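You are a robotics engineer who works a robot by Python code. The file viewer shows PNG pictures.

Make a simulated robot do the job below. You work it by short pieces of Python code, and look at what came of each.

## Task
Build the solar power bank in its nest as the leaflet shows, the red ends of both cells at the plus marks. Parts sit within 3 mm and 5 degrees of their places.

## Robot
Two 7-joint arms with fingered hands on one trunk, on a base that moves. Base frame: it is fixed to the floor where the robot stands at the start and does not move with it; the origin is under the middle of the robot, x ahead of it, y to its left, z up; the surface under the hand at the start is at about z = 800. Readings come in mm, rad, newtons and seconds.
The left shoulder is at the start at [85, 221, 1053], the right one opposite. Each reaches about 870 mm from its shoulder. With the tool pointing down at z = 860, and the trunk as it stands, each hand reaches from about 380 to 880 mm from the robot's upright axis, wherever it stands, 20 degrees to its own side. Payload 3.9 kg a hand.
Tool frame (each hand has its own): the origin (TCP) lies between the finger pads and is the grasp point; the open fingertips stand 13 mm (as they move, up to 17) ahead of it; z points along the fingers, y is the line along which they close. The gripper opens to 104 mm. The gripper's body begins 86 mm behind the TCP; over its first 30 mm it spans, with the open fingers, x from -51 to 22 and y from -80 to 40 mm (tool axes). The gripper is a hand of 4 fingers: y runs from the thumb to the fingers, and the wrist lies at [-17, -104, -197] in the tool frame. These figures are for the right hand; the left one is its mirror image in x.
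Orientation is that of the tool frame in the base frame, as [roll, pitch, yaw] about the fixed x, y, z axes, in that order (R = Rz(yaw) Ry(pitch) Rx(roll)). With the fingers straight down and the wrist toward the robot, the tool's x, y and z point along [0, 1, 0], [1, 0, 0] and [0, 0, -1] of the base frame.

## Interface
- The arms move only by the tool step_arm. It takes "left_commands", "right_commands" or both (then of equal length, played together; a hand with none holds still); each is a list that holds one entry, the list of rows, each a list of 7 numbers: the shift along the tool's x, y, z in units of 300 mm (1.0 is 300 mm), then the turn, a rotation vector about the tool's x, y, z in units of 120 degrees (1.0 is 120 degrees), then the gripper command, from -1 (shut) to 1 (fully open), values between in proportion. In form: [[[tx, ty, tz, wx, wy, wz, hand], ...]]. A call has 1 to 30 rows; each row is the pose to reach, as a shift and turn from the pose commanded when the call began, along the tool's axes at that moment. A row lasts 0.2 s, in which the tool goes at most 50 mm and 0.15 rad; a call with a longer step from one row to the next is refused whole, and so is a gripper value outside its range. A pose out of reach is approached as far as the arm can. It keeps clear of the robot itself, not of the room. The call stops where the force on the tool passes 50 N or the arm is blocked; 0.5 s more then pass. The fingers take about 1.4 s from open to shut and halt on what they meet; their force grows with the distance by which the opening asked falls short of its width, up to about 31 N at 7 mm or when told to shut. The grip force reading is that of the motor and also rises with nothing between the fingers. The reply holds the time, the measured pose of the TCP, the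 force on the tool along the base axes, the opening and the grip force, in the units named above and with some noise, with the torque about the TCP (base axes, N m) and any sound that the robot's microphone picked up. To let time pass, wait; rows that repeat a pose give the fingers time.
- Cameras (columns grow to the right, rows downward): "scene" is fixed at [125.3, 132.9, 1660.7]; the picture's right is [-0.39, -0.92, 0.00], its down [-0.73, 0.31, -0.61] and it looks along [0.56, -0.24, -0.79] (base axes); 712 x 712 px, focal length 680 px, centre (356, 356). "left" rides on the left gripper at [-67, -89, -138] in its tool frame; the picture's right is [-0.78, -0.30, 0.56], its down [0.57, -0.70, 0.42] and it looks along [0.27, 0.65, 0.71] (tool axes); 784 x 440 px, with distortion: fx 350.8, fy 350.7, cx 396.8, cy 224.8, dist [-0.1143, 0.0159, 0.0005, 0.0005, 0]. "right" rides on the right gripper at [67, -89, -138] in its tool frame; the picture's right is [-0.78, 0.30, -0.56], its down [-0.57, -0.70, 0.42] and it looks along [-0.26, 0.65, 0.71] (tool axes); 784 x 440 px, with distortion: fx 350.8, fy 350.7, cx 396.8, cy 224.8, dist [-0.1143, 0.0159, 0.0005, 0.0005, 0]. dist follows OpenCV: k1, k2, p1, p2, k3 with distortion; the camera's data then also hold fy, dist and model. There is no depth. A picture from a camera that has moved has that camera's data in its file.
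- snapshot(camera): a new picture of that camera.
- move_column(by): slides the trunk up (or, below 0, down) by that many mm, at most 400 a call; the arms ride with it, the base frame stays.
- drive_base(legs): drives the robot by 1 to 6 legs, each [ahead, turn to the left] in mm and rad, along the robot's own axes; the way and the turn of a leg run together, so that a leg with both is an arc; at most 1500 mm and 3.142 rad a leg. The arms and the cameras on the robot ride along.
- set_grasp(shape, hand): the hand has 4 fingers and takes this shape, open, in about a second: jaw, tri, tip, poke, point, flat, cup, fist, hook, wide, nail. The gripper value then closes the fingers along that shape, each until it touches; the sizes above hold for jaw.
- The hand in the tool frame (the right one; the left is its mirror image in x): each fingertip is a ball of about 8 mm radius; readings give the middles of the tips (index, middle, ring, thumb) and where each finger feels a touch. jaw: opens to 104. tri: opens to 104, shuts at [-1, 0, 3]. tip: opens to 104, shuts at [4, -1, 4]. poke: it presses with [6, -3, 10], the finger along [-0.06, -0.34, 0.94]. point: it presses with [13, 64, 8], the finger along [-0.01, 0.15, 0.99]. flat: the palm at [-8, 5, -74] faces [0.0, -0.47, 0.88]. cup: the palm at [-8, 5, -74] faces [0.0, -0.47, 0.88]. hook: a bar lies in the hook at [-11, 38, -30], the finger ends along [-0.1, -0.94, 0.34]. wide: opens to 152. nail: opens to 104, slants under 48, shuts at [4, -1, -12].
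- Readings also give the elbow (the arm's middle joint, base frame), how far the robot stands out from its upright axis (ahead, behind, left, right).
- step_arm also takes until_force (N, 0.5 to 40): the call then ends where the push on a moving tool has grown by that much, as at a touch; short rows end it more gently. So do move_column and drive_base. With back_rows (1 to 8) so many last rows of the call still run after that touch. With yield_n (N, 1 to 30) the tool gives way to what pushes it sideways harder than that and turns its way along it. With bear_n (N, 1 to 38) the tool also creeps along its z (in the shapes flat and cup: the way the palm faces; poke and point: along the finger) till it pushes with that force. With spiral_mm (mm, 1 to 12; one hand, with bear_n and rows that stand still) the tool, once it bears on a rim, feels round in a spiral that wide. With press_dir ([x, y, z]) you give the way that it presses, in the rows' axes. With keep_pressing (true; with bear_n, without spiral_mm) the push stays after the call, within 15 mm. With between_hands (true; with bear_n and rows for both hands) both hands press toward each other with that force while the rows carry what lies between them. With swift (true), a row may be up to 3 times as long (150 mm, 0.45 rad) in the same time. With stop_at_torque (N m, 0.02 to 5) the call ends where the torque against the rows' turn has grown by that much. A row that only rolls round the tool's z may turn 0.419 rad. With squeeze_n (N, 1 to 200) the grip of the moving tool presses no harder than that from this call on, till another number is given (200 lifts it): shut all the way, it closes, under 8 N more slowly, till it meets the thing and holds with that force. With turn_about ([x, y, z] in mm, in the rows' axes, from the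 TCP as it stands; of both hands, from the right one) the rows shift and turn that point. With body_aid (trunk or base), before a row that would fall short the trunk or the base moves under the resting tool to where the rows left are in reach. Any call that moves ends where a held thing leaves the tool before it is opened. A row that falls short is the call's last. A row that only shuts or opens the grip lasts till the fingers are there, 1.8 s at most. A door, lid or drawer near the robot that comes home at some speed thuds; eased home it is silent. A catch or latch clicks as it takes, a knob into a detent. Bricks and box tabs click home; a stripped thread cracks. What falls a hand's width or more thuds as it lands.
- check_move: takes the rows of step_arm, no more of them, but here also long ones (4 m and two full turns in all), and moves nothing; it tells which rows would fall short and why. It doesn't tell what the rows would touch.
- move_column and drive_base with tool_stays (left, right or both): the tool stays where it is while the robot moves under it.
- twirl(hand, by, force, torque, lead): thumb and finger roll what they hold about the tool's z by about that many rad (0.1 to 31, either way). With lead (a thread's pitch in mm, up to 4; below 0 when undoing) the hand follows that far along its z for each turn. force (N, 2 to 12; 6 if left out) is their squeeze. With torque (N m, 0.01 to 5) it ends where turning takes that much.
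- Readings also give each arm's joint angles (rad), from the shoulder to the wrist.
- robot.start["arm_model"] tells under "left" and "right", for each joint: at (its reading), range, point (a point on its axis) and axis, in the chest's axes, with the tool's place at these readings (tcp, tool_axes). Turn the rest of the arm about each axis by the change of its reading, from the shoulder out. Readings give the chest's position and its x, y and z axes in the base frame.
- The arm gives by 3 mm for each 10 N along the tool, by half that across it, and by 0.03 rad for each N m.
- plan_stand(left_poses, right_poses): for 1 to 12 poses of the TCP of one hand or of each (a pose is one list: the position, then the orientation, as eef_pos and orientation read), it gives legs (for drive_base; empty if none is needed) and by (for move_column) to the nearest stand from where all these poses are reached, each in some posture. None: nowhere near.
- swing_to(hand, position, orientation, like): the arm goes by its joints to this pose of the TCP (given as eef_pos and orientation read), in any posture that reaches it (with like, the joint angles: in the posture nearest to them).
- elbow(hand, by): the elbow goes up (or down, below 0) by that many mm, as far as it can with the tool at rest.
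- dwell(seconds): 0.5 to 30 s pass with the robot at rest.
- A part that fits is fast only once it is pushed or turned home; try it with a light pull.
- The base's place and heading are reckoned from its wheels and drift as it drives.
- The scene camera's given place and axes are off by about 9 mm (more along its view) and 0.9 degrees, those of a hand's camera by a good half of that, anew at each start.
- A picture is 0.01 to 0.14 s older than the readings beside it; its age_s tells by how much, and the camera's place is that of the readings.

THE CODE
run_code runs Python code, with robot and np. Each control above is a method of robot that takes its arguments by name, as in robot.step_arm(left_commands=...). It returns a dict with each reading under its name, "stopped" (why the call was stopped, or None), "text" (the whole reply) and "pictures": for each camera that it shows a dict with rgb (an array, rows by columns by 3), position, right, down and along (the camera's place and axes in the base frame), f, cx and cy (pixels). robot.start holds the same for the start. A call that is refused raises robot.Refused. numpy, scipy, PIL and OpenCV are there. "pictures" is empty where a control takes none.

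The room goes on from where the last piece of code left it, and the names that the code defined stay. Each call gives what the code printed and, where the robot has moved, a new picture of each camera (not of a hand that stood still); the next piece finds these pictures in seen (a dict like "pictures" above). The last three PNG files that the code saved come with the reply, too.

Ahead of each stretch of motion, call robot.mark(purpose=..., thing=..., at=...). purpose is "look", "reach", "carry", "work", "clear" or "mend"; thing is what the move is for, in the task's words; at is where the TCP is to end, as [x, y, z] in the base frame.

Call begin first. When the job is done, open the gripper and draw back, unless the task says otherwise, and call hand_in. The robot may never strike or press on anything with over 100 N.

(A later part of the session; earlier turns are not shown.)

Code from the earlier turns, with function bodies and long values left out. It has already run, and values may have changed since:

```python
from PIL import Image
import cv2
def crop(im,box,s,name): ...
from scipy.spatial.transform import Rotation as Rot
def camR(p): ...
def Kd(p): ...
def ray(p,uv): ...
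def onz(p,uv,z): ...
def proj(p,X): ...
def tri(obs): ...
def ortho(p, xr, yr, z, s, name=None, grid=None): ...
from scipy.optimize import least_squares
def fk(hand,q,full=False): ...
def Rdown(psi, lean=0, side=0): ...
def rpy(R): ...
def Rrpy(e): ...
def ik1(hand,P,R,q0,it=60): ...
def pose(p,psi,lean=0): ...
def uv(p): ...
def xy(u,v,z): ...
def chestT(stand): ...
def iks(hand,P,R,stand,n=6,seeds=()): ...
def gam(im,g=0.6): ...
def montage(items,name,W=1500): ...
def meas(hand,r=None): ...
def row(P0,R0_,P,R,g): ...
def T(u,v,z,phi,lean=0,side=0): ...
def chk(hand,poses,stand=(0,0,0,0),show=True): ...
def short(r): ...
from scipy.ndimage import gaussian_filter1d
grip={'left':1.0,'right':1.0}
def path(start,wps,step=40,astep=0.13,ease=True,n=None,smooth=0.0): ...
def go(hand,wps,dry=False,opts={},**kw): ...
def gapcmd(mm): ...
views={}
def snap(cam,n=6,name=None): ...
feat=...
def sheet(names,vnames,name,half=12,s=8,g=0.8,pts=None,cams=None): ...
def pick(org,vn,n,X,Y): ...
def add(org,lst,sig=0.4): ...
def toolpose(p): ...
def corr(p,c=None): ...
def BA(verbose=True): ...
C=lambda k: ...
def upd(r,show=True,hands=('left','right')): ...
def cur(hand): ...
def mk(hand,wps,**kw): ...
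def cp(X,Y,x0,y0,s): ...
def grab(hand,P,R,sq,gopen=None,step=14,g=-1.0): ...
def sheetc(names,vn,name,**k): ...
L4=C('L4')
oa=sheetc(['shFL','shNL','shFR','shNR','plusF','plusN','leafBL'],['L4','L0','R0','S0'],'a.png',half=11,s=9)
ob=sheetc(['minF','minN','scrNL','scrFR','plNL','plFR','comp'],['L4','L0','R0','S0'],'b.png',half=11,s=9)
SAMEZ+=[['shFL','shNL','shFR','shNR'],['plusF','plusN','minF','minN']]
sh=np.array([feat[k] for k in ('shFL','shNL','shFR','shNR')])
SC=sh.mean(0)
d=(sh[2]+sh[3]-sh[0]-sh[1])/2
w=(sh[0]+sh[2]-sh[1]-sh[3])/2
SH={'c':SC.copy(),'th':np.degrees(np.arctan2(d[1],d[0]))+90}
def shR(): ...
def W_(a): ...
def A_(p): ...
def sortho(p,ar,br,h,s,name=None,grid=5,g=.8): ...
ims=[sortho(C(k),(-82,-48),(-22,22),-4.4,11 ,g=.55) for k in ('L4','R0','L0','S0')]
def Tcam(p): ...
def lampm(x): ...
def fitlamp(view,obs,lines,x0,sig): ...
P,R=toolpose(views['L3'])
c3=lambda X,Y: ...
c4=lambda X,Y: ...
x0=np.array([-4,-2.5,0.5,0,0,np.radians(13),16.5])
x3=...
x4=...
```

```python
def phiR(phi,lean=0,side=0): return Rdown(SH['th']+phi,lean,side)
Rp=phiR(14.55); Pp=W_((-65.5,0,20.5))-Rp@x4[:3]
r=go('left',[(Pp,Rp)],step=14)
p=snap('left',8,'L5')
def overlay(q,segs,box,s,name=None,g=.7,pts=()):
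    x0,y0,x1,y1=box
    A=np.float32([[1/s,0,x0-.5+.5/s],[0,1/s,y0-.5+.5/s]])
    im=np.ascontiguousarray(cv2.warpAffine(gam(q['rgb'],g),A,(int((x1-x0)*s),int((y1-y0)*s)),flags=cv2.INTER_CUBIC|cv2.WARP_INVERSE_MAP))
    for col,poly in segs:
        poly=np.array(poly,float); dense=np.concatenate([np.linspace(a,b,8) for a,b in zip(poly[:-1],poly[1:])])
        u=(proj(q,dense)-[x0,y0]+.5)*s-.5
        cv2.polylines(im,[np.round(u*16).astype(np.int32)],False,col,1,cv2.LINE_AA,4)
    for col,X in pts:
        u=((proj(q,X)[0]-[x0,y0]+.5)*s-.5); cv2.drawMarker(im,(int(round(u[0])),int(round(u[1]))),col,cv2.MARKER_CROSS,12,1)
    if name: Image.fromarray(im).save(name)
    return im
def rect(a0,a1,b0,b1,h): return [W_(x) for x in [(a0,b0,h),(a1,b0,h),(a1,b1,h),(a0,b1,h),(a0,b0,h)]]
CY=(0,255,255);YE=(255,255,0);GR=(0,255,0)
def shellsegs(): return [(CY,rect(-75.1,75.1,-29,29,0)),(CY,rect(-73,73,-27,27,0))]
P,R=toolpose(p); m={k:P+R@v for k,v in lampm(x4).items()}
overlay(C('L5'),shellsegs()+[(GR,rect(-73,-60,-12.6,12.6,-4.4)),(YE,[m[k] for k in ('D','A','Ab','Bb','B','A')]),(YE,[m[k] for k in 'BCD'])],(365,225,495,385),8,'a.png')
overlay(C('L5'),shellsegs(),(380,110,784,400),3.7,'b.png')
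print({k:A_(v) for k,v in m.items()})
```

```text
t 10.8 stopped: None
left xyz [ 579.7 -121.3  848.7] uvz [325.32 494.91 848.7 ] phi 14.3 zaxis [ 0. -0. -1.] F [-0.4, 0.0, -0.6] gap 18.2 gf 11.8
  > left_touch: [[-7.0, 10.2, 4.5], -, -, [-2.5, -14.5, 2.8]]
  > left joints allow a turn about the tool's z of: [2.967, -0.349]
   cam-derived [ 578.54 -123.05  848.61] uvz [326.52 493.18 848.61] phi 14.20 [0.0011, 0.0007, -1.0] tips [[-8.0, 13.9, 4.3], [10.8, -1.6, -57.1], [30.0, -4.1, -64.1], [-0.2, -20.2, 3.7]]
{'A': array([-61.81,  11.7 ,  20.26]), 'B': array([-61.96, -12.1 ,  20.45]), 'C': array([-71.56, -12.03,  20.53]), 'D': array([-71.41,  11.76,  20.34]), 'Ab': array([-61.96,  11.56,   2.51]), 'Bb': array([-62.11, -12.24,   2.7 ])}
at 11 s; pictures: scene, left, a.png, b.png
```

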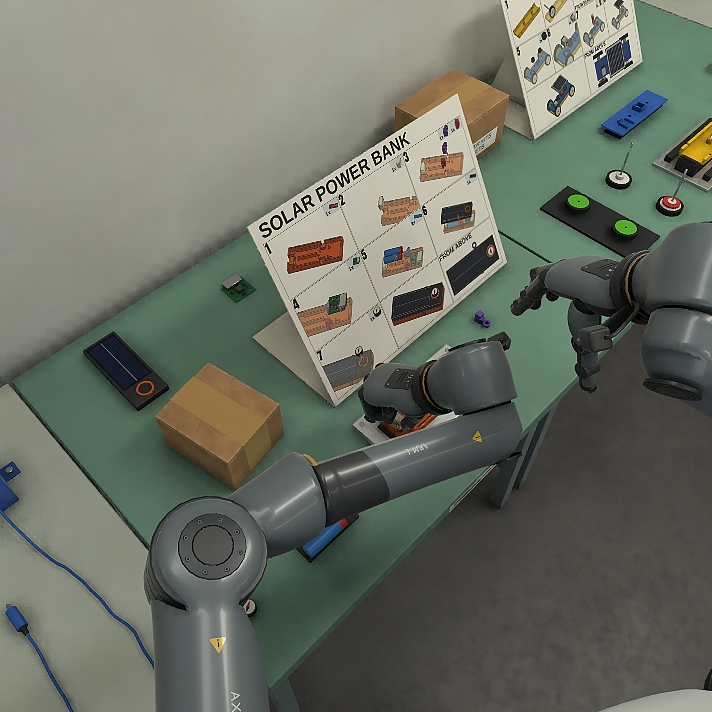

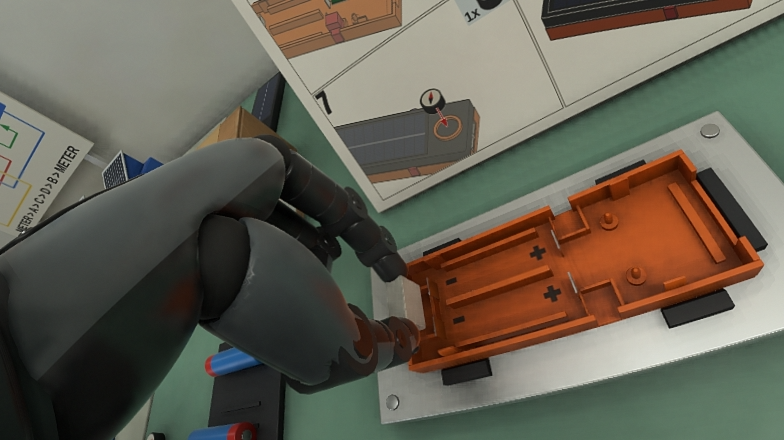

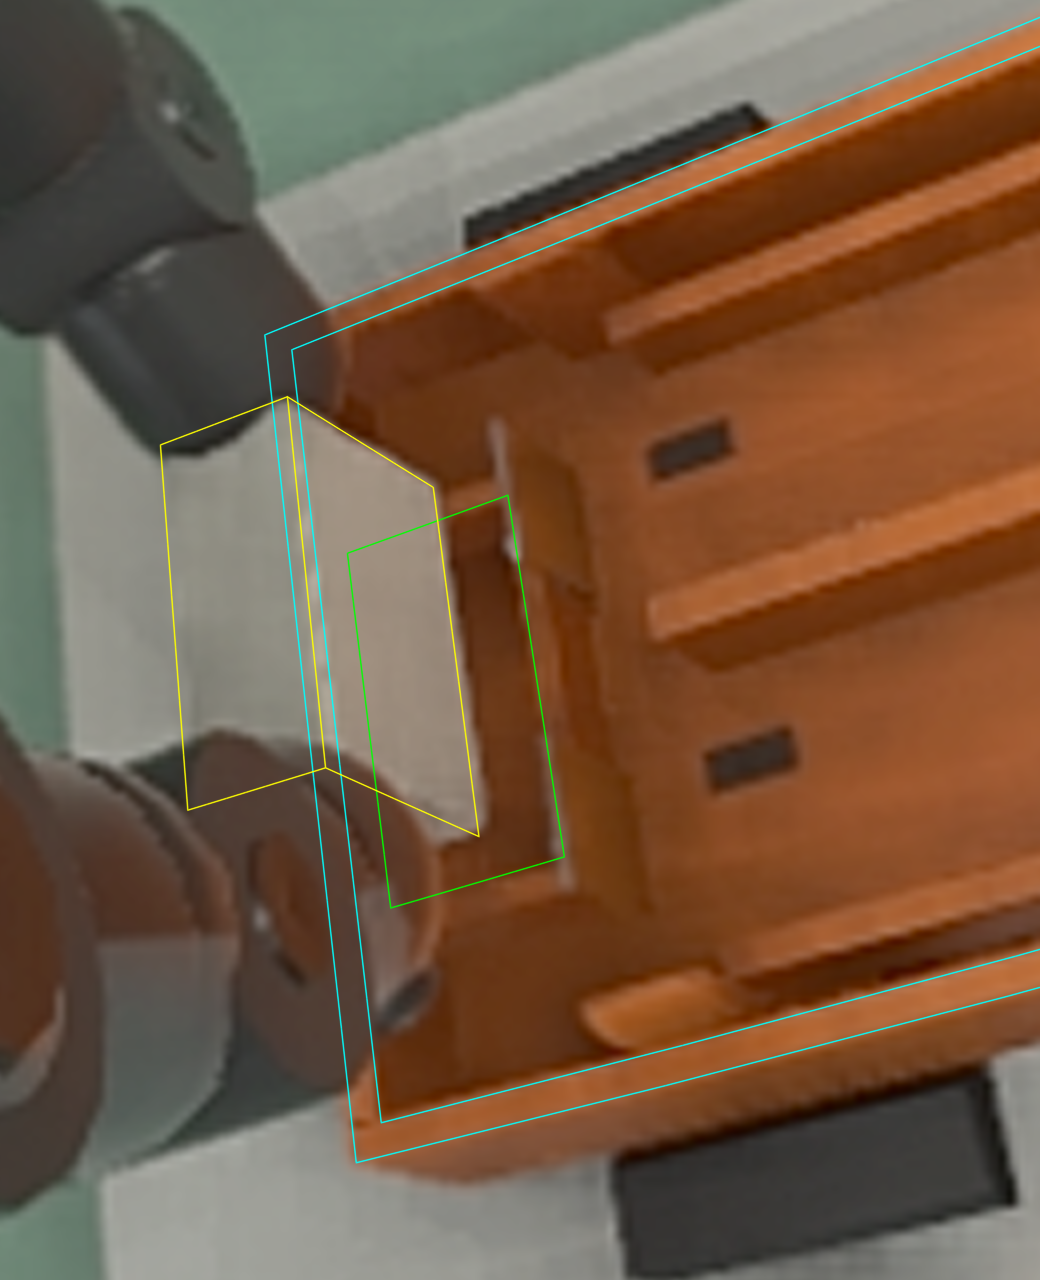

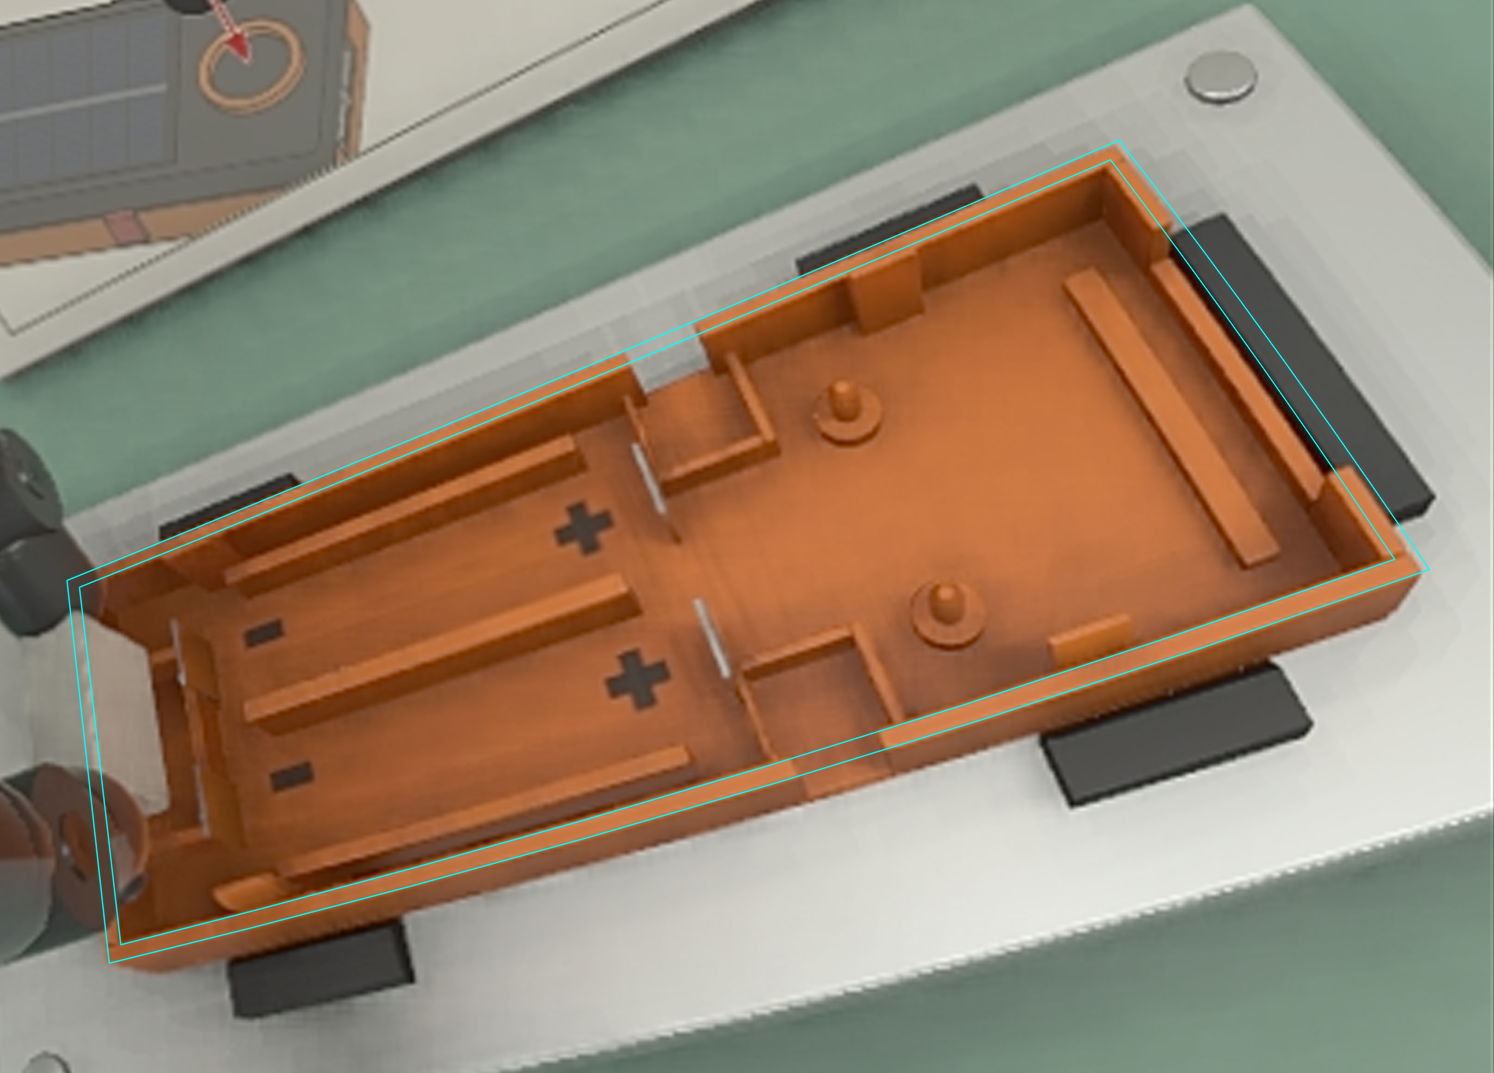

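```python
def rel(hand,ds,R=None,g=None,**opts):
    """ds: list of base-frame offsets from the present pose"""
    P0,R0_=cur(hand); g=grip[hand] if g is None else g
    gs=g if isinstance(g,(list,tuple)) else [g]*len(ds)
    Rs=R if isinstance(R,list) else [R0_ if R is None else R]*len(ds)
    rows=[row(P0,R0_,P0+np.array(d,float),Ri,gi) for d,Ri,gi in zip(ds,Rs,gs)]
    r=robot.step_arm(**{hand+'_commands':[rows]},**opts); grip[hand]=gs[-1]
    return upd(r,hands=(hand,))
def Sv(a,b,h): return shR()@np.array([a,b,h],float)
r=rel('left',[Sv(0.9,0.1,-z) for z in (1,4,7,10,12,14,16)],until_force=4)
p=snap('left',6,'L6')
P,R=toolpose(p); m={k:P+R@v for k,v in lampm(x4).items()}
overlay(C('L6'),shellsegs()+[(GR,rect(-73,-60,-12.6,12.6,-4.4)),(YE,[m[k] for k in ('D','A','Ab','Bb','B','A')]),(YE,[m[k] for k in 'BCD'])],(355,215,485,375),8,'a.png')
print({k:A_(v) for k,v in m.items()})
```

```text
t 12.5 stopped: None
left xyz [ 580.4 -123.7  834.1] uvz [327.81 494.68 834.1 ] phi 14.3 zaxis [ 0.01 -0.   -1.  ] F [0.3, 0.2, 1.8] gap 18.3 gf 12.2
  > left_touch: [[-6.5, 9.7, 3.7], -, -, [-1.7, -14.0, 2.2]]
  > left joints allow a turn about the tool's z of: [2.967, -0.698]
   cam-derived [ 578.63 -123.3   834.82] uvz [326.79 493.18 834.82] phi 14.25 [0.0011, 0.0008, -1.0] tips [[-8.0, 13.9, 4.3], [10.8, -1.6, -57.1], [30.0, -4.1, -64.1], [0.7, -19.0, 3.1]]
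{'A': array([-61.56,  11.71,   6.47]), 'B': array([-61.68, -12.09,   6.67]), 'C': array([-71.28, -12.04,   6.75]), 'D': array([-71.16,  11.76,   6.55]), 'Ab': array([-61.71,  11.56, -11.28]), 'Bb': array([-61.83, -12.23, -11.08])}
at 13 s; pictures: scene, left, a.png
```

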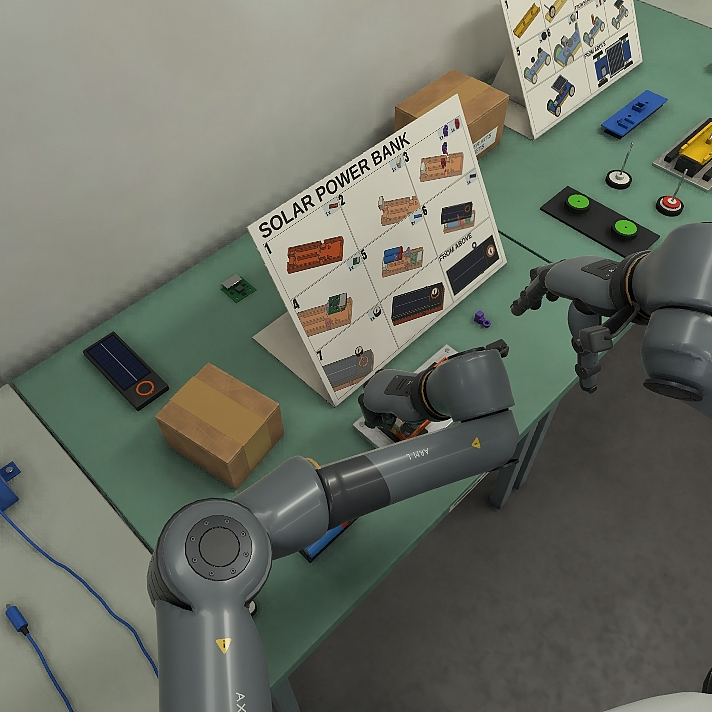

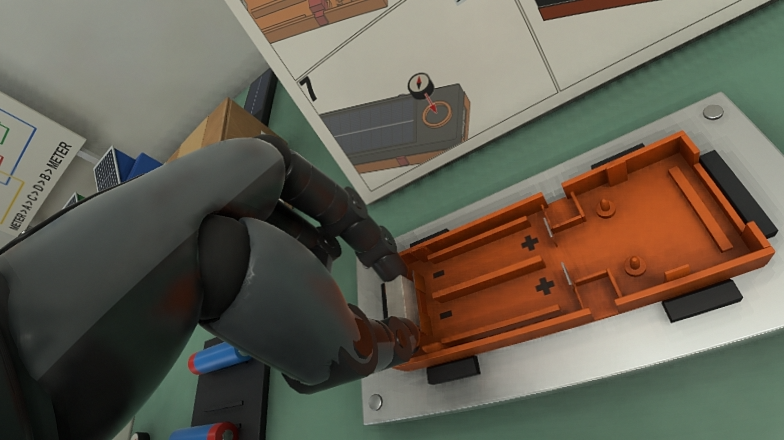

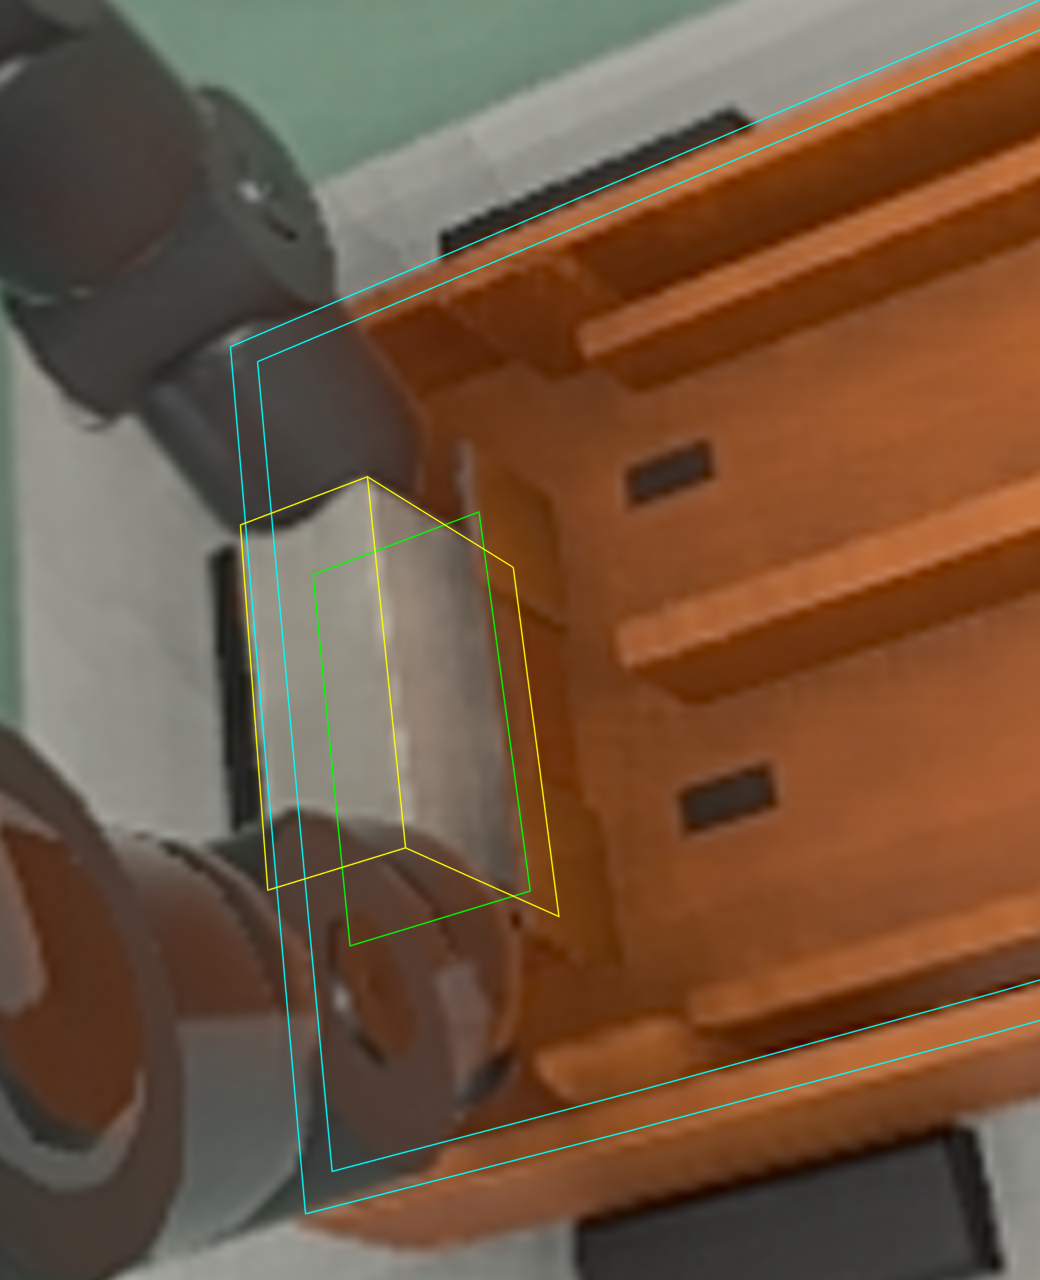

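```python
robot.mark(purpose='work',thing='press the lamp home',at=[578.6,-123.3,833])
r=rel('left',[(0,0,0)]*5,bear_n=8)
p=snap('left',6,'L7')
P,R=toolpose(p); m={k:P+R@v for k,v in lampm(x4).items()}
overlay(C('L7'),shellsegs()+[(GR,rect(-73,-60,-12.6,12.6,-4.4)),(YE,[m[k] for k in ('D','A','Ab','Bb','B','A')]),(YE,[m[k] for k in 'BCD'])],(355,215,485,375),8,'a.png')
print({k:A_(v) for k,v in m.items()})
```

```text
t 13.7 stopped: None
left xyz [ 579.3 -122.2  833.9] uvz [326.01 494.2  833.9 ] phi 14.1 zaxis [ 0.01 -0.   -1.  ] F [0.2, -0.2, 7.3] gap 18.5 gf 11.7
  > left_mean force: [0.15, -0.18, 6.09]
  > left_touch: [[-6.9, 10.3, 4.4], -, -, [-1.0, -14.2, 2.9]]
  > right_mean force: [-0.01, 0.07, -0.34]
  > left joints allow a turn about the tool's z of: [2.967, -0.698]
   cam-derived [ 579.97 -123.05  832.88] uvz [327.04 494.51 832.88] phi 14.23 [0.0061, -0.003, -1.0] tips [[-8.0, 13.9, 4.3], [10.8, -1.6, -57.1], [30.0, -4.1, -64.1], [0.7, -19.0, 3.1]]
{'A': array([-61.29,  13.04,   4.61]), 'B': array([-61.43, -10.75,   4.73]), 'C': array([-71.03, -10.7 ,   4.75]), 'D': array([-70.89,  13.1 ,   4.64]), 'Ab': array([-61.35,  12.96, -13.14]), 'Bb': array([-61.49, -10.84, -13.02])}
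at 14 s; pictures: scene, a.png
```

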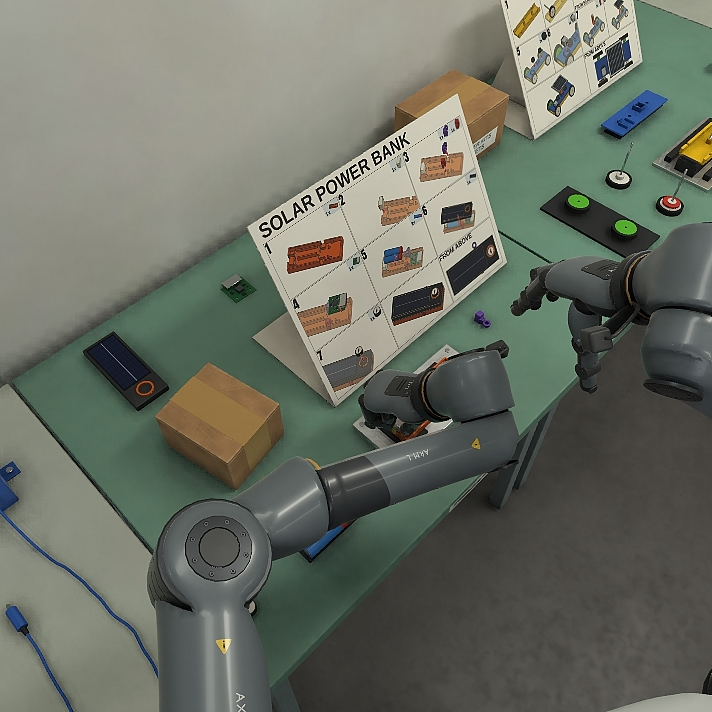

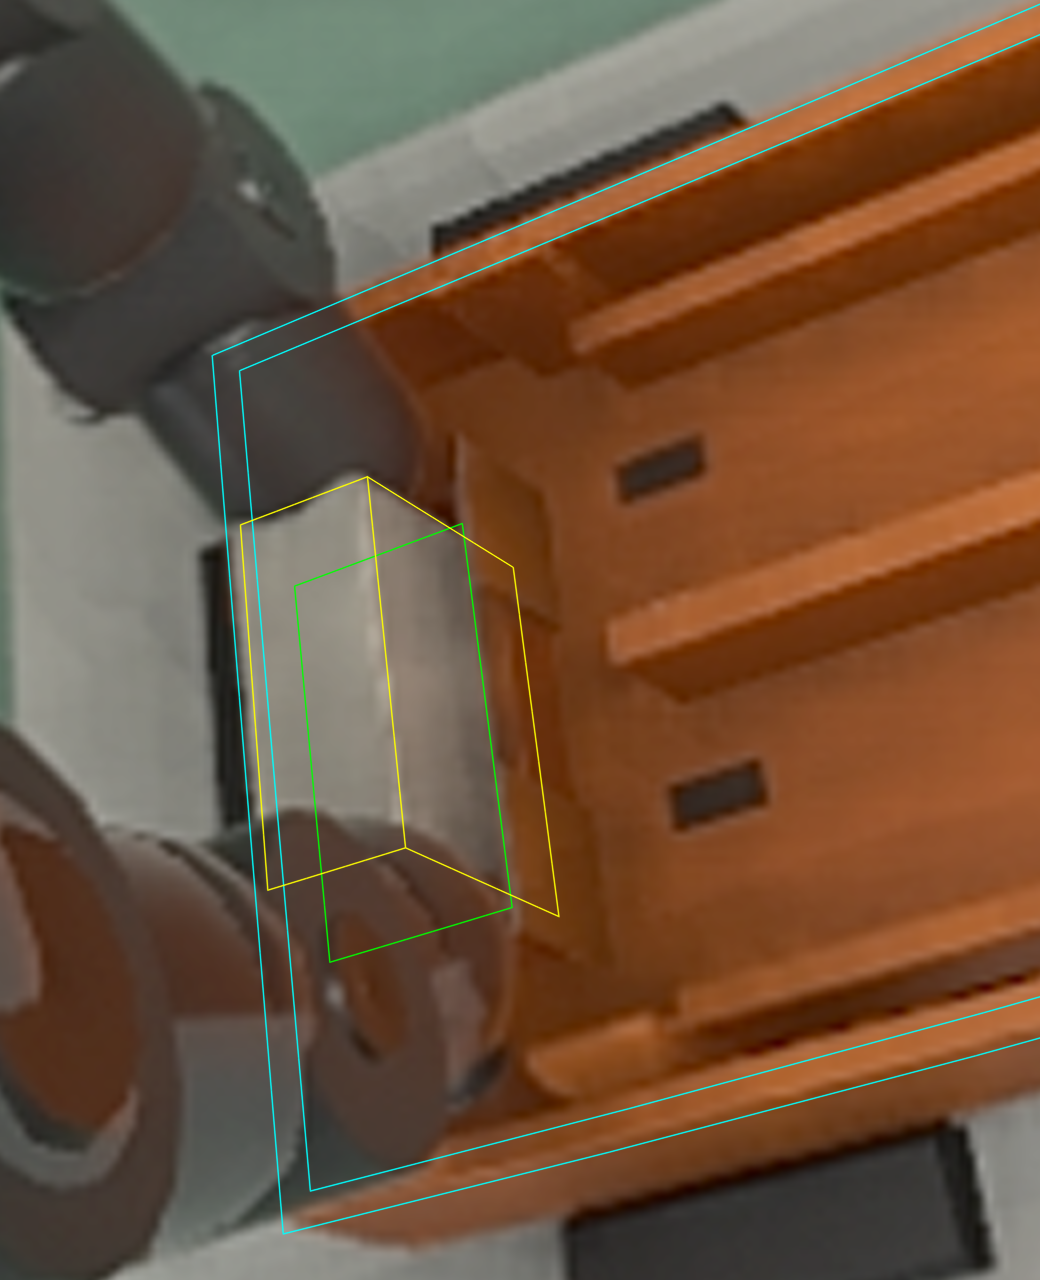

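```python
robot.mark(purpose='work',thing='try the lamp with a light pull',at=[578.6,-123.3,836])
r=rel('left',[(0,0,1.5),(0,0,3),(0,0,4.5),(0,0,4.5),(0,0,4.5),(0,0,4.5)])
p=snap('left',6,'L8')
P,R=toolpose(p); m={k:P+R@v for k,v in lampm(x4).items()}
overlay(C('L8'),shellsegs()+[(GR,rect(-73,-60,-12.6,12.6,-4.4)),(YE,[m[k] for k in ('D','A','Ab','Bb','B','A')]),(YE,[m[k] for k in 'BCD'])],(355,215,485,375),8,'a.png')
print({k:A_(v) for k,v in m.items()})
```

```text
t 15.0 stopped: None
left xyz [ 578.8 -123.2  835.5] uvz [326.76 493.37 835.5 ] phi 14.2 zaxis [ 0.  0. -1.] F [0.7, -0.5, 1.8] gap 18.3 gf 12.3
  > left_mean force: [0.62, -0.29, 1.52]
  > left_touch: [[-7.3, 10.1, 4.3], -, -, [-2.1, -12.5, 2.6]]
  > right_mean force: [0.1, -0.17, -0.23]
  > left joints allow a turn about the tool's z of: [2.967, -0.698]
   cam-derived [ 577.66 -122.97  835.04] uvz [326.13 492.39 835.04] phi 14.29 [0.0025, -0.0013, -1.0] tips [[-8.0, 13.9, 4.3], [10.8, -1.6, -57.1], [30.0, -4.1, -64.1], [0.7, -19.0, 3.1]]
{'A': array([-62.22,  10.93,   6.72]), 'B': array([-62.34, -12.87,   6.9 ]), 'C': array([-71.94, -12.83,   6.96]), 'D': array([-71.82,  10.97,   6.78]), 'Ab': array([-62.33,  10.79, -11.03]), 'Bb': array([-62.44, -13.  , -10.85])}
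at 15 s; pictures: scene, a.png
```

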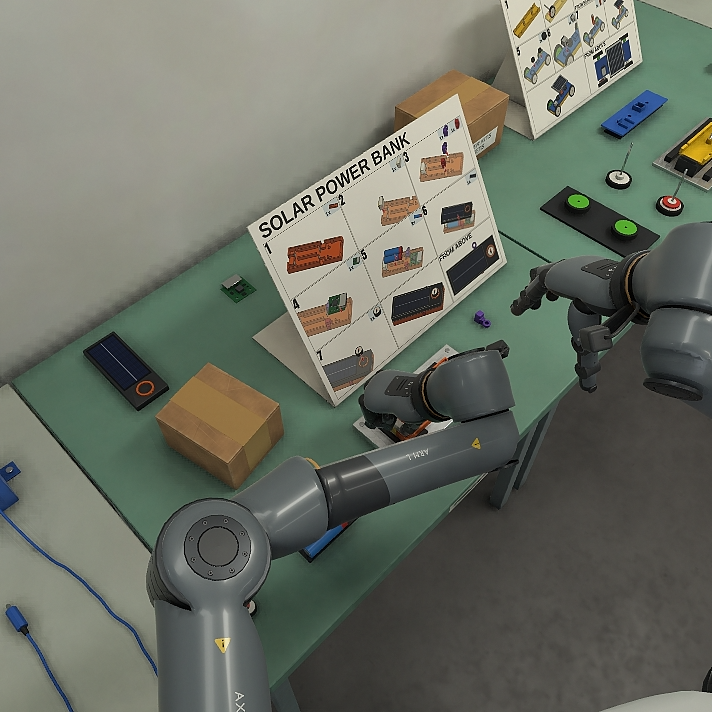

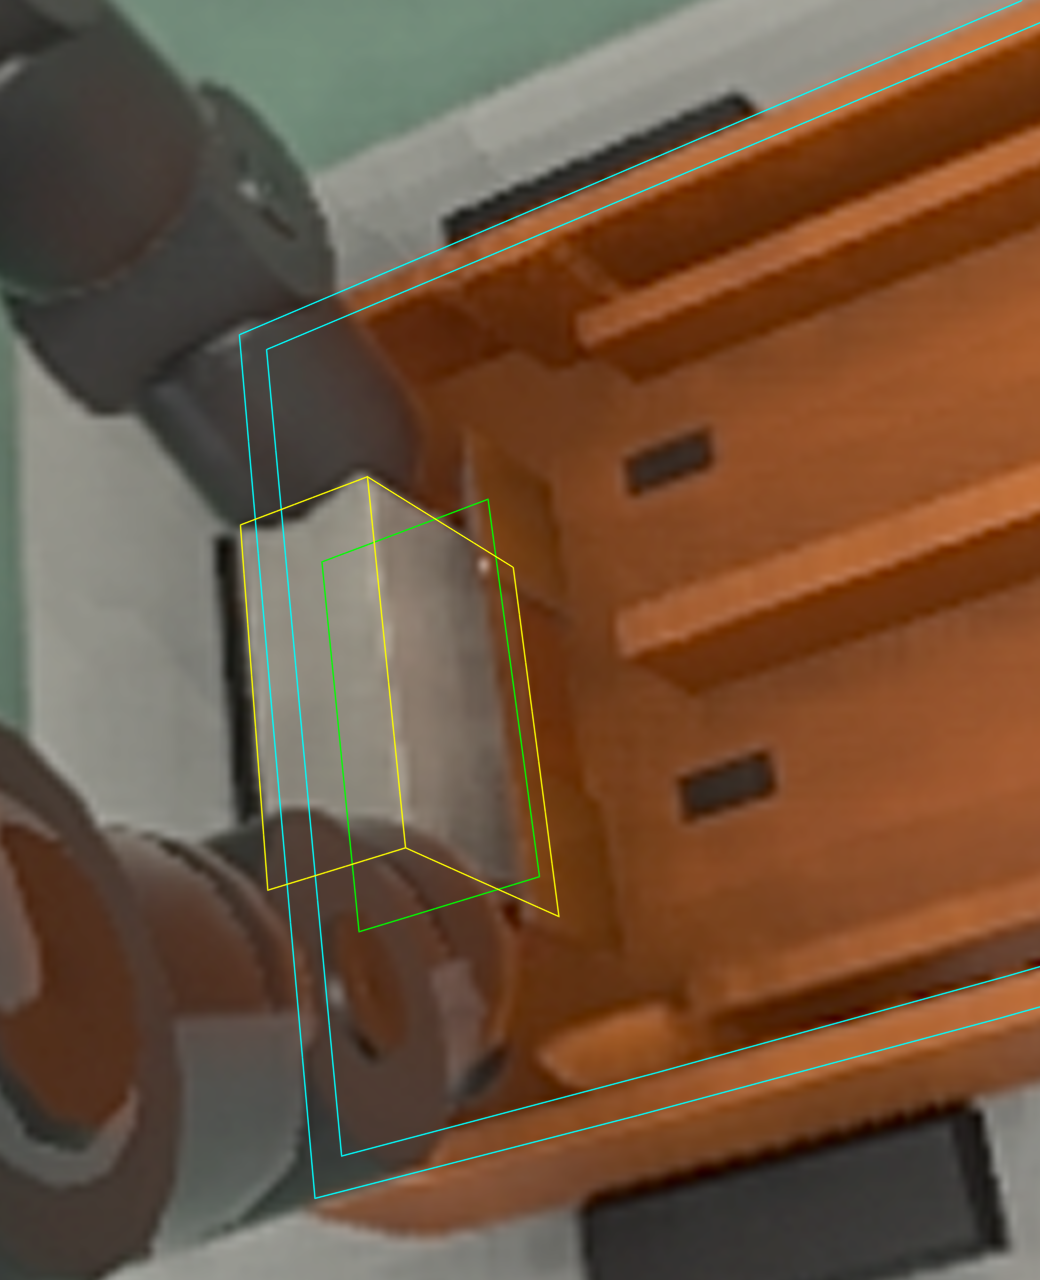

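```python
from scipy.ndimage import map_coordinates
def Oimg(rgb): f=rgb.astype(np.float32); return f[...,0]-f[...,2]
HL,HW,WT=75.1,29.0,2.0
def rim_edges():
    E=[]  # (p0,p1,inward-to-bright direction)
    for s in (1,-1):
        for a0,a1 in ((-73,11),(24,73)): E.append(((a0,s*HW,0),(a1,s*HW,0),(0,-s,0)))
        for a0,a1 in ((-71,-60),(-47,10),(26,39),(51,71)): E.append(((a0,s*(HW-WT),0),(a1,s*(HW-WT),0),(0,s,0)))
        for e,b0 in ((-1,10),(1,18)):
            E.append(((e*HL,s*b0,0),(e*HL,s*27.5,0),(-e,0,0))); E.append(((e*(HL-WT),s*b0,0),(e*(HL-WT),s*25.5,0),(e,0,0)))
    return E
def handmask(q):
    f=q['rgb'].astype(np.float32); m=np.zeros(f.shape[:2],np.uint8)
    poly=np.array([(0,200),(250,125),(300,135),(375,195),(420,265),(428,300),(428,365),(380,400),(290,410),(200,440),(0,440)],np.int32)
    if q['cam']=='right': poly[:,0]=793-poly[:,0]
    if q['cam']!='scene': cv2.fillPoly(m,[poly],1)
    return m
def shift(q,x):
    r=dict(q); r['position']=q['position']+x[:3]; R=Rot.from_rotvec(x[3:]/1000).as_matrix()@camR(q); r['right'],r['down'],r['along']=R.T; return r
def edge_obs(q,img,edges,win,mask=None,thr=6,ds=1.5):
    Xs=[];Ns=[];Ds=[];Ws=[]
    t=np.arange(-win-1.5,win+1.51,0.25); H,Wd=img.shape[:2]
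    for p0,p1,nb in edges:
        p0,p1,nb=map(np.array,(p0,p1,nb)); n=max(int(np.linalg.norm(p1-p0)/ds),2)
        X=np.linspace(p0,p1,n); d=(p1-p0)/np.linalg.norm(p1-p0)
        u=proj(q,X); tu=proj(q,X+0.5*d)-u; tu/=np.linalg.norm(tu,axis=1)[:,None]
        nu=np.stack([-tu[:,1],tu[:,0]],1); sg=np.sign(((proj(q,X+0.5*nb)-u)*nu).sum(1)); nu*=sg[:,None]
        front=((X-q['position'])@q['along'])>30
        for i in range(n):
            if not(front[i] and 6<u[i,0]<Wd-6 and 6<u[i,1]<H-6): continue
            if mask is not None and mask[int(u[i,1]),int(u[i,0])]: continue
            pr=0
            for k in (-1,0,1):
                pp=u[i]+k*tu[i]+t[:,None]*nu[i]; pr=pr+map_coordinates(img,[pp[:,1],pp[:,0]],order=1,mode='nearest')/3
            g=gaussian_filter1d(pr,2.0,order=1)*4
            ok=np.abs(t)<=win; gi=np.where(ok,g,-1e9); j=int(np.argmax(gi))
            if g[j]<thr or not(g[j]>=g[j-1] and g[j]>=g[j+1]): continue
            o=0.5*(g[j-1]-g[j+1])/(g[j-1]-2*g[j]+g[j+1]-1e-9)
            Xs.append(X[i]);Ns.append(nu[i]);Ds.append(u[i]+(t[j]+o*0.25)*nu[i]);Ws.append(g[j])
    return np.array(Xs),np.array(Ns),np.array(Ds),np.array(Ws)
def locate(vname,wins=(5,3,1.5),sp=1.5,sr=2.5,extra=None,edges=None,x0=None,verbose=True):
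    q0=C(vname); img=Oimg(q0['rgb']); mask=handmask(q0)
    if extra is not None: mask=mask|extra
    E=[(W_(a),W_(b),shR()@np.array(n,float)) for a,b,n in (edges or rim_edges())]
    x=np.zeros(6) if x0 is None else np.array(x0,float)
    for w in wins:
        X,N,D,Wt=edge_obs(shift(q0,x),img,E,w,mask)
        f=lambda x: np.r_[((proj(shift(q0,x),X)-D)*N).sum(1)/0.6,x/np.r_[[sp]*3,[sr]*3]]
        s=least_squares(f,x,loss='soft_l1',f_scale=0.7); x=s.x
    q=shift(q0,x); views[vname]['loc']=q
    P,R=toolpose(views[vname]); dR=Rot.from_rotvec(x[3:]/1000).as_matrix()
    Pt=q['position']+dR@(P-q0['position']); views[vname]['tooltrue']=(Pt,dR@R)
    if verbose: print(vname,'n',len(X),'rms px %.2f'%(np.sqrt(np.mean(s.fun[:-6]**2))*0.6),'dx',x,'tool in shell',A_(Pt),'read',A_(P),'eef',A_(views[vname]['tool'][0]))
    return q
for v in ['L4','L5','L6','L7','L8']: locate(v)
ims=[]
for v in ['L6','L7','L8']:
    q=views[v]['loc']
    ims.append(overlay(q,[(CY,rect(-75.1,75.1,-29,29,0))],(375,265,435,335),8))
Image.fromarray(np.hstack(ims)).save('a.png')
```

```text
L4 n 347 rms px 0.52 dx [-0.05 -0.15  0.27  0.43 -0.64  0.66] tool in shell [-71.2    2.62  47.01] read [-71.26   2.68  46.67] eef [-70.03   4.21  46.58]
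L5 n 301 rms px 0.54 dx [-0.09 -0.41  0.65 -0.46 -1.15  0.48] tool in shell [-70.49   1.64  21.92] read [-70.92   1.8   21.28] eef [-72.13   3.53  21.38]
L6 n 291 rms px 0.55 dx [ 0.44 -0.18  0.07 -0.37 -2.    0.24] tool in shell [-70.2    2.35   7.59] read [-70.66   1.8    7.5 ] eef [-69.64   3.3    6.78]
L7 n 289 rms px 0.55 dx [-0.7  -0.83  1.04  0.72 -0.62  0.96] tool in shell [-70.01   2.21   6.69] read [-70.4    3.13   5.56] eef [-71.44   2.82   6.58]
L8 n 291 rms px 0.55 dx [ 0.68 -0.79 -0.36  1.05 -0.43 -1.69] tool in shell [-70.33   1.61   7.49] read [-71.32   1.01   7.72] eef [-70.69   1.99   8.18]
at 15 s; pictures: a.png
```

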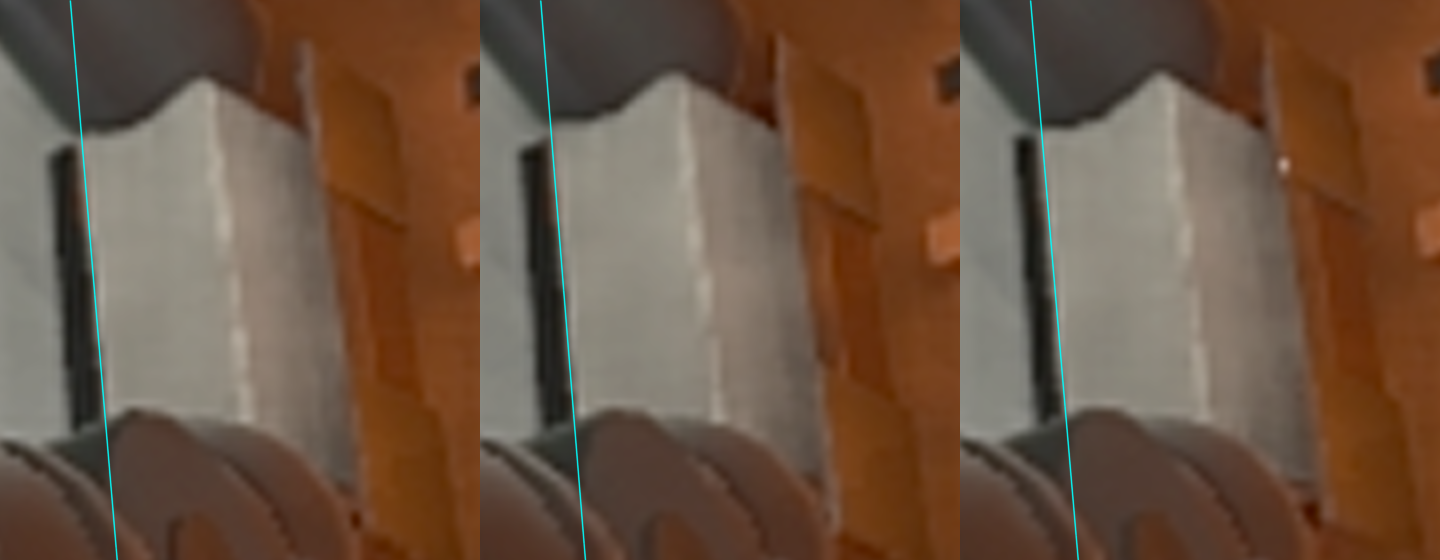

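```python
r=rel('left',[(0,0,1),(0,0,2),(0,0,3),(0,0,3),(0,0,3)],until_force=4)
p=snap('left',6,'L9'); locate('L9')
ims=[overlay(views[v]['loc'],[(CY,rect(-75.1,75.1,-29,29,0))],(375,265,435,335),8) for v in ['L8','L9']]
Image.fromarray(np.hstack(ims)).save('a.png')
```

```text
t 16.2 stopped: None
left xyz [ 577.5 -121.8  836.6] uvz [324.98 492.68 836.6 ] phi 14.2 zaxis [ 0.  0. -1.] F [-0.5, 0.4, -0.8] gap 18.1 gf 12.2
  > left_mean force: [0.22, -0.01, 0.06]
  > left_touch: [[-7.5, 10.7, 4.1], -, -, [-1.6, -13.2, 2.6]]
  > right_mean force: [-0.32, 0.12, -0.08]
  > left joints allow a turn about the tool's z of: [2.967, -0.524]
   cam-derived [ 577.04 -123.01  836.81] uvz [325.94 491.8  836.81] phi 14.19 [0.0018, -0.0005, -1.0] tips [[-8.0, 13.9, 4.3], [10.8, -1.6, -57.1], [30.0, -4.1, -64.1], [0.7, -19.0, 3.1]]
L9 n 292 rms px 0.55 dx [ 1.46 -0.86  0.05  0.31 -0.86 -0.31] tool in shell [-70.15   1.62   9.6 ] read [-71.51   0.42   9.49] eef [-72.47   1.3    9.28]
at 16 s; pictures: scene, a.png
```

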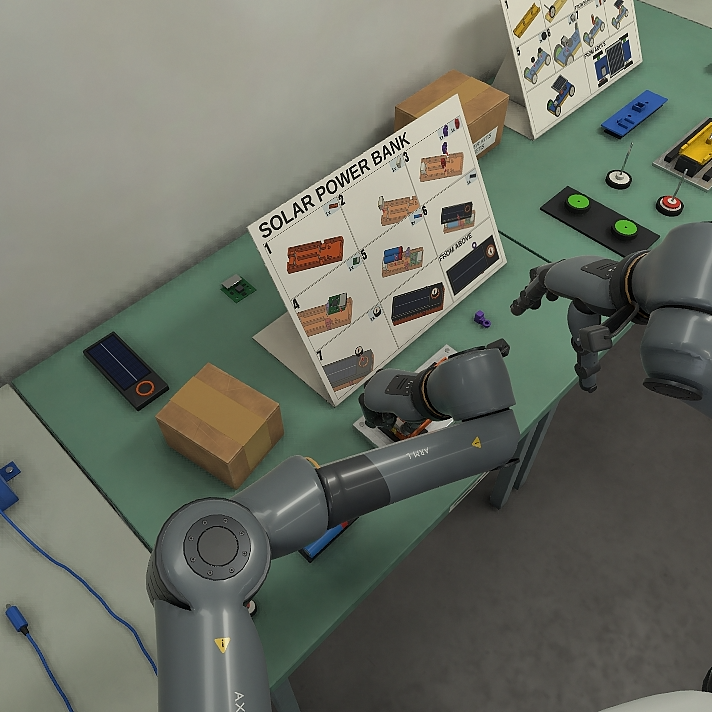

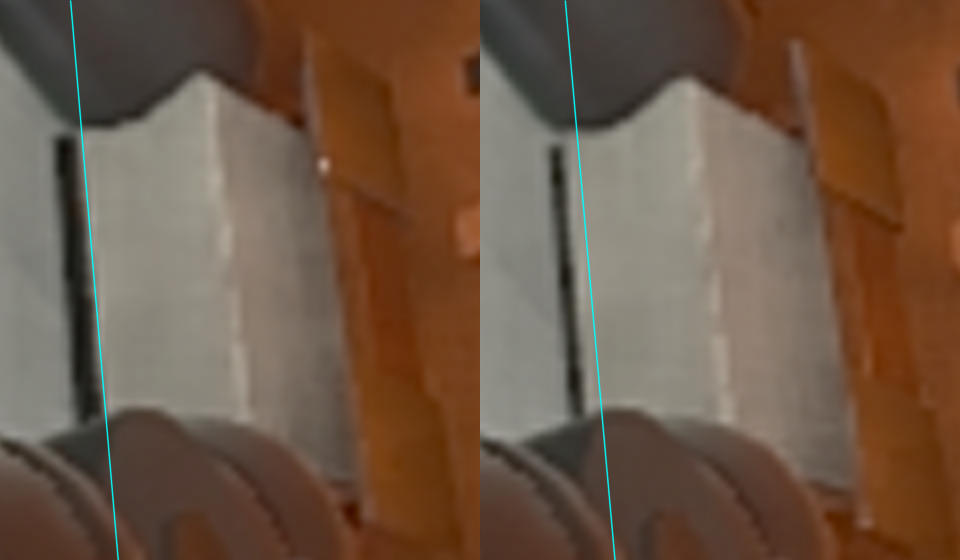

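```python
robot.mark(purpose='work',thing='press the lamp home',at=[578.6,-123.3,833])
r=rel('left',[Sv(0.3,0.2,-2),Sv(0.3,0.2,-4)]+[Sv(0.3,0.2,-5)]*6,bear_n=15,squeeze_n=16)
p=snap('left',6,'L10'); locate('L10')
ims=[overlay(views[v]['loc'],[(CY,rect(-75.1,75.1,-29,29,0))],(375,265,435,335),8) for v in ['L7','L10']]
Image.fromarray(np.hstack(ims)).save('a.png')
```

```text
t 18.0 stopped: None
left xyz [ 580.2 -124.   830.9] uvz [328.02 494.38 830.9 ] phi 14.3 zaxis [ 0.01 -0.   -1.  ] F [-0.1, -0.2, 15.9] gap 19.8 gf 15.9
  > left_mean force: [-0.67, -0.39, 15.1]
  > left_touch: [[-7.3, 9.9, 4.3], -, -, [-0.1, -13.9, 3.5]]
  > right_mean force: [-0.24, 0.0, -0.07]
  > left joints allow a turn about the tool's z of: [2.967, -0.698]
   cam-derived [ 579.75 -123.77  832.02] uvz [327.64 494.05 832.02] phi 14.29 [0.0111, -0.0042, -0.9999] tips [[-7.7, 14.1, 3.4], [10.8, -1.6, -57.1], [30.0, -4.1, -64.1], [0.1, -19.3, 1.8]]
L10 n 287 rms px 0.55 dx [-0.07 -0.78 -0.16  0.23 -0.7   3.93] tool in shell [-69.37   2.07   4.59] read [-69.8    2.67   4.7 ] eef [-69.43   3.     3.58]
at 18 s; pictures: scene, left, a.png
```

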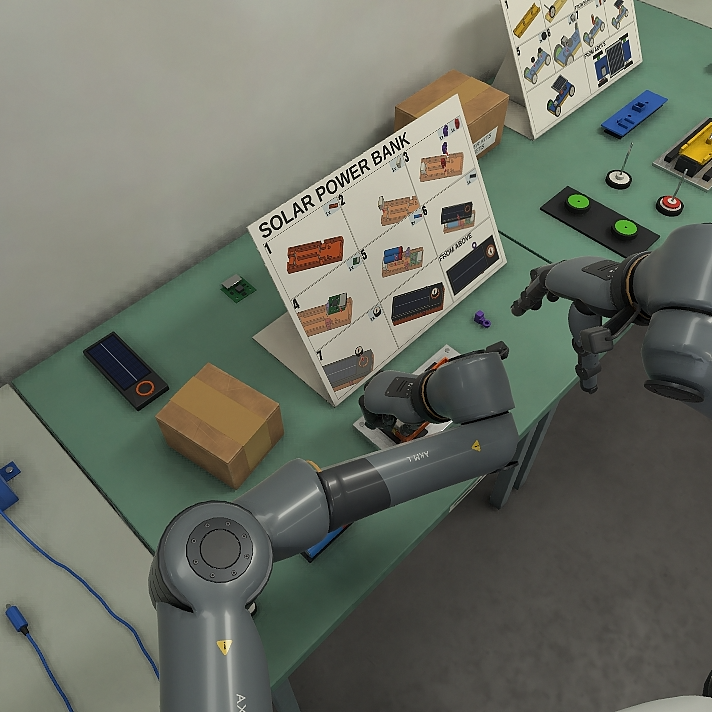

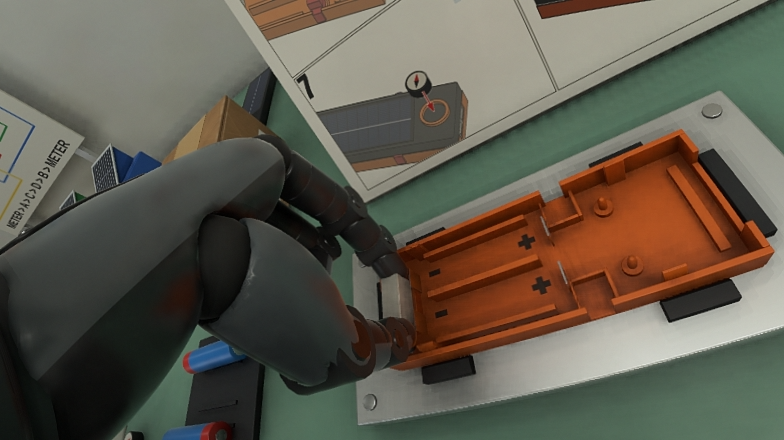

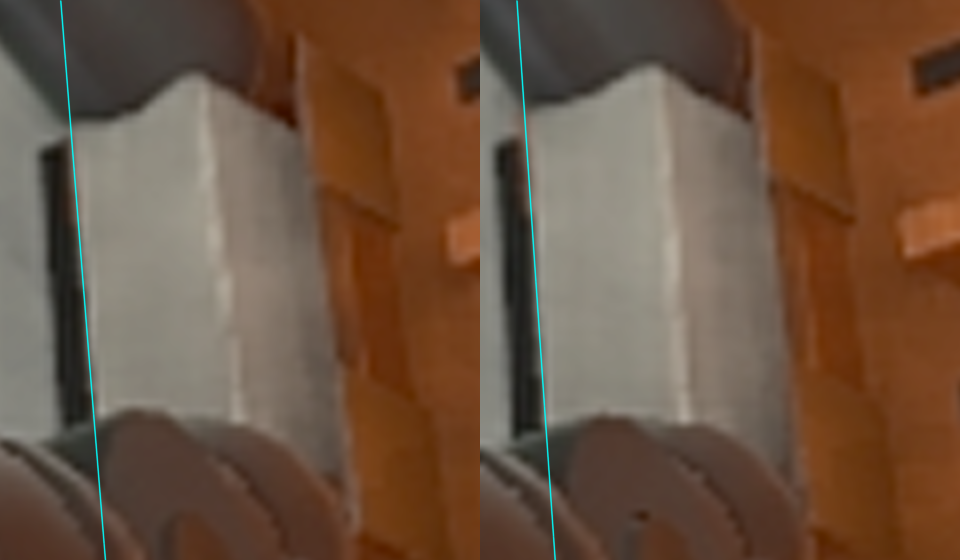

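```python
q=views['L6']['loc']
segs=shellsegs()+[(GR,[W_((13,29,-12)),W_((22.5,29,-12))]),(GR,[W_((25,27,-12)),W_((73,27,-12)),W_((73,-27,-12))]),(YE,[W_((73,27,0)),W_((73,27,-12))])]
overlay(q,segs,(530,120,730,250),7,'a.png')
# lamp cuboid overlays
def cub(c,head,l,w,h):
    t=np.radians(head); e=np.array([np.cos(t),np.sin(t),0])*l/2; n=np.array([-np.sin(t),np.cos(t),0])*w/2; c=np.array(c,float); d=np.array([0,0,-h])
    top=[c+e-n,c-e-n,c-e+n,c+e+n]
    return [top+top[:1],[x+d for x in top+top[:1]]]+[[x,x+d] for x in top]
c=(feat['lampB']+feat['lampD'])/2
ims=[overlay(C('L2'),[(YE,s) for s in cub(c,38.3,24,10,18)],(400,280,455,350),12),overlay(C('L1'),[(YE,s) for s in cub(c,38.3,24,10,18)],(443,305,493,375),12)]
Image.fromarray(np.hstack(ims)).save('b.png')
```

```text
at 18 s; pictures: a.png, b.png
```

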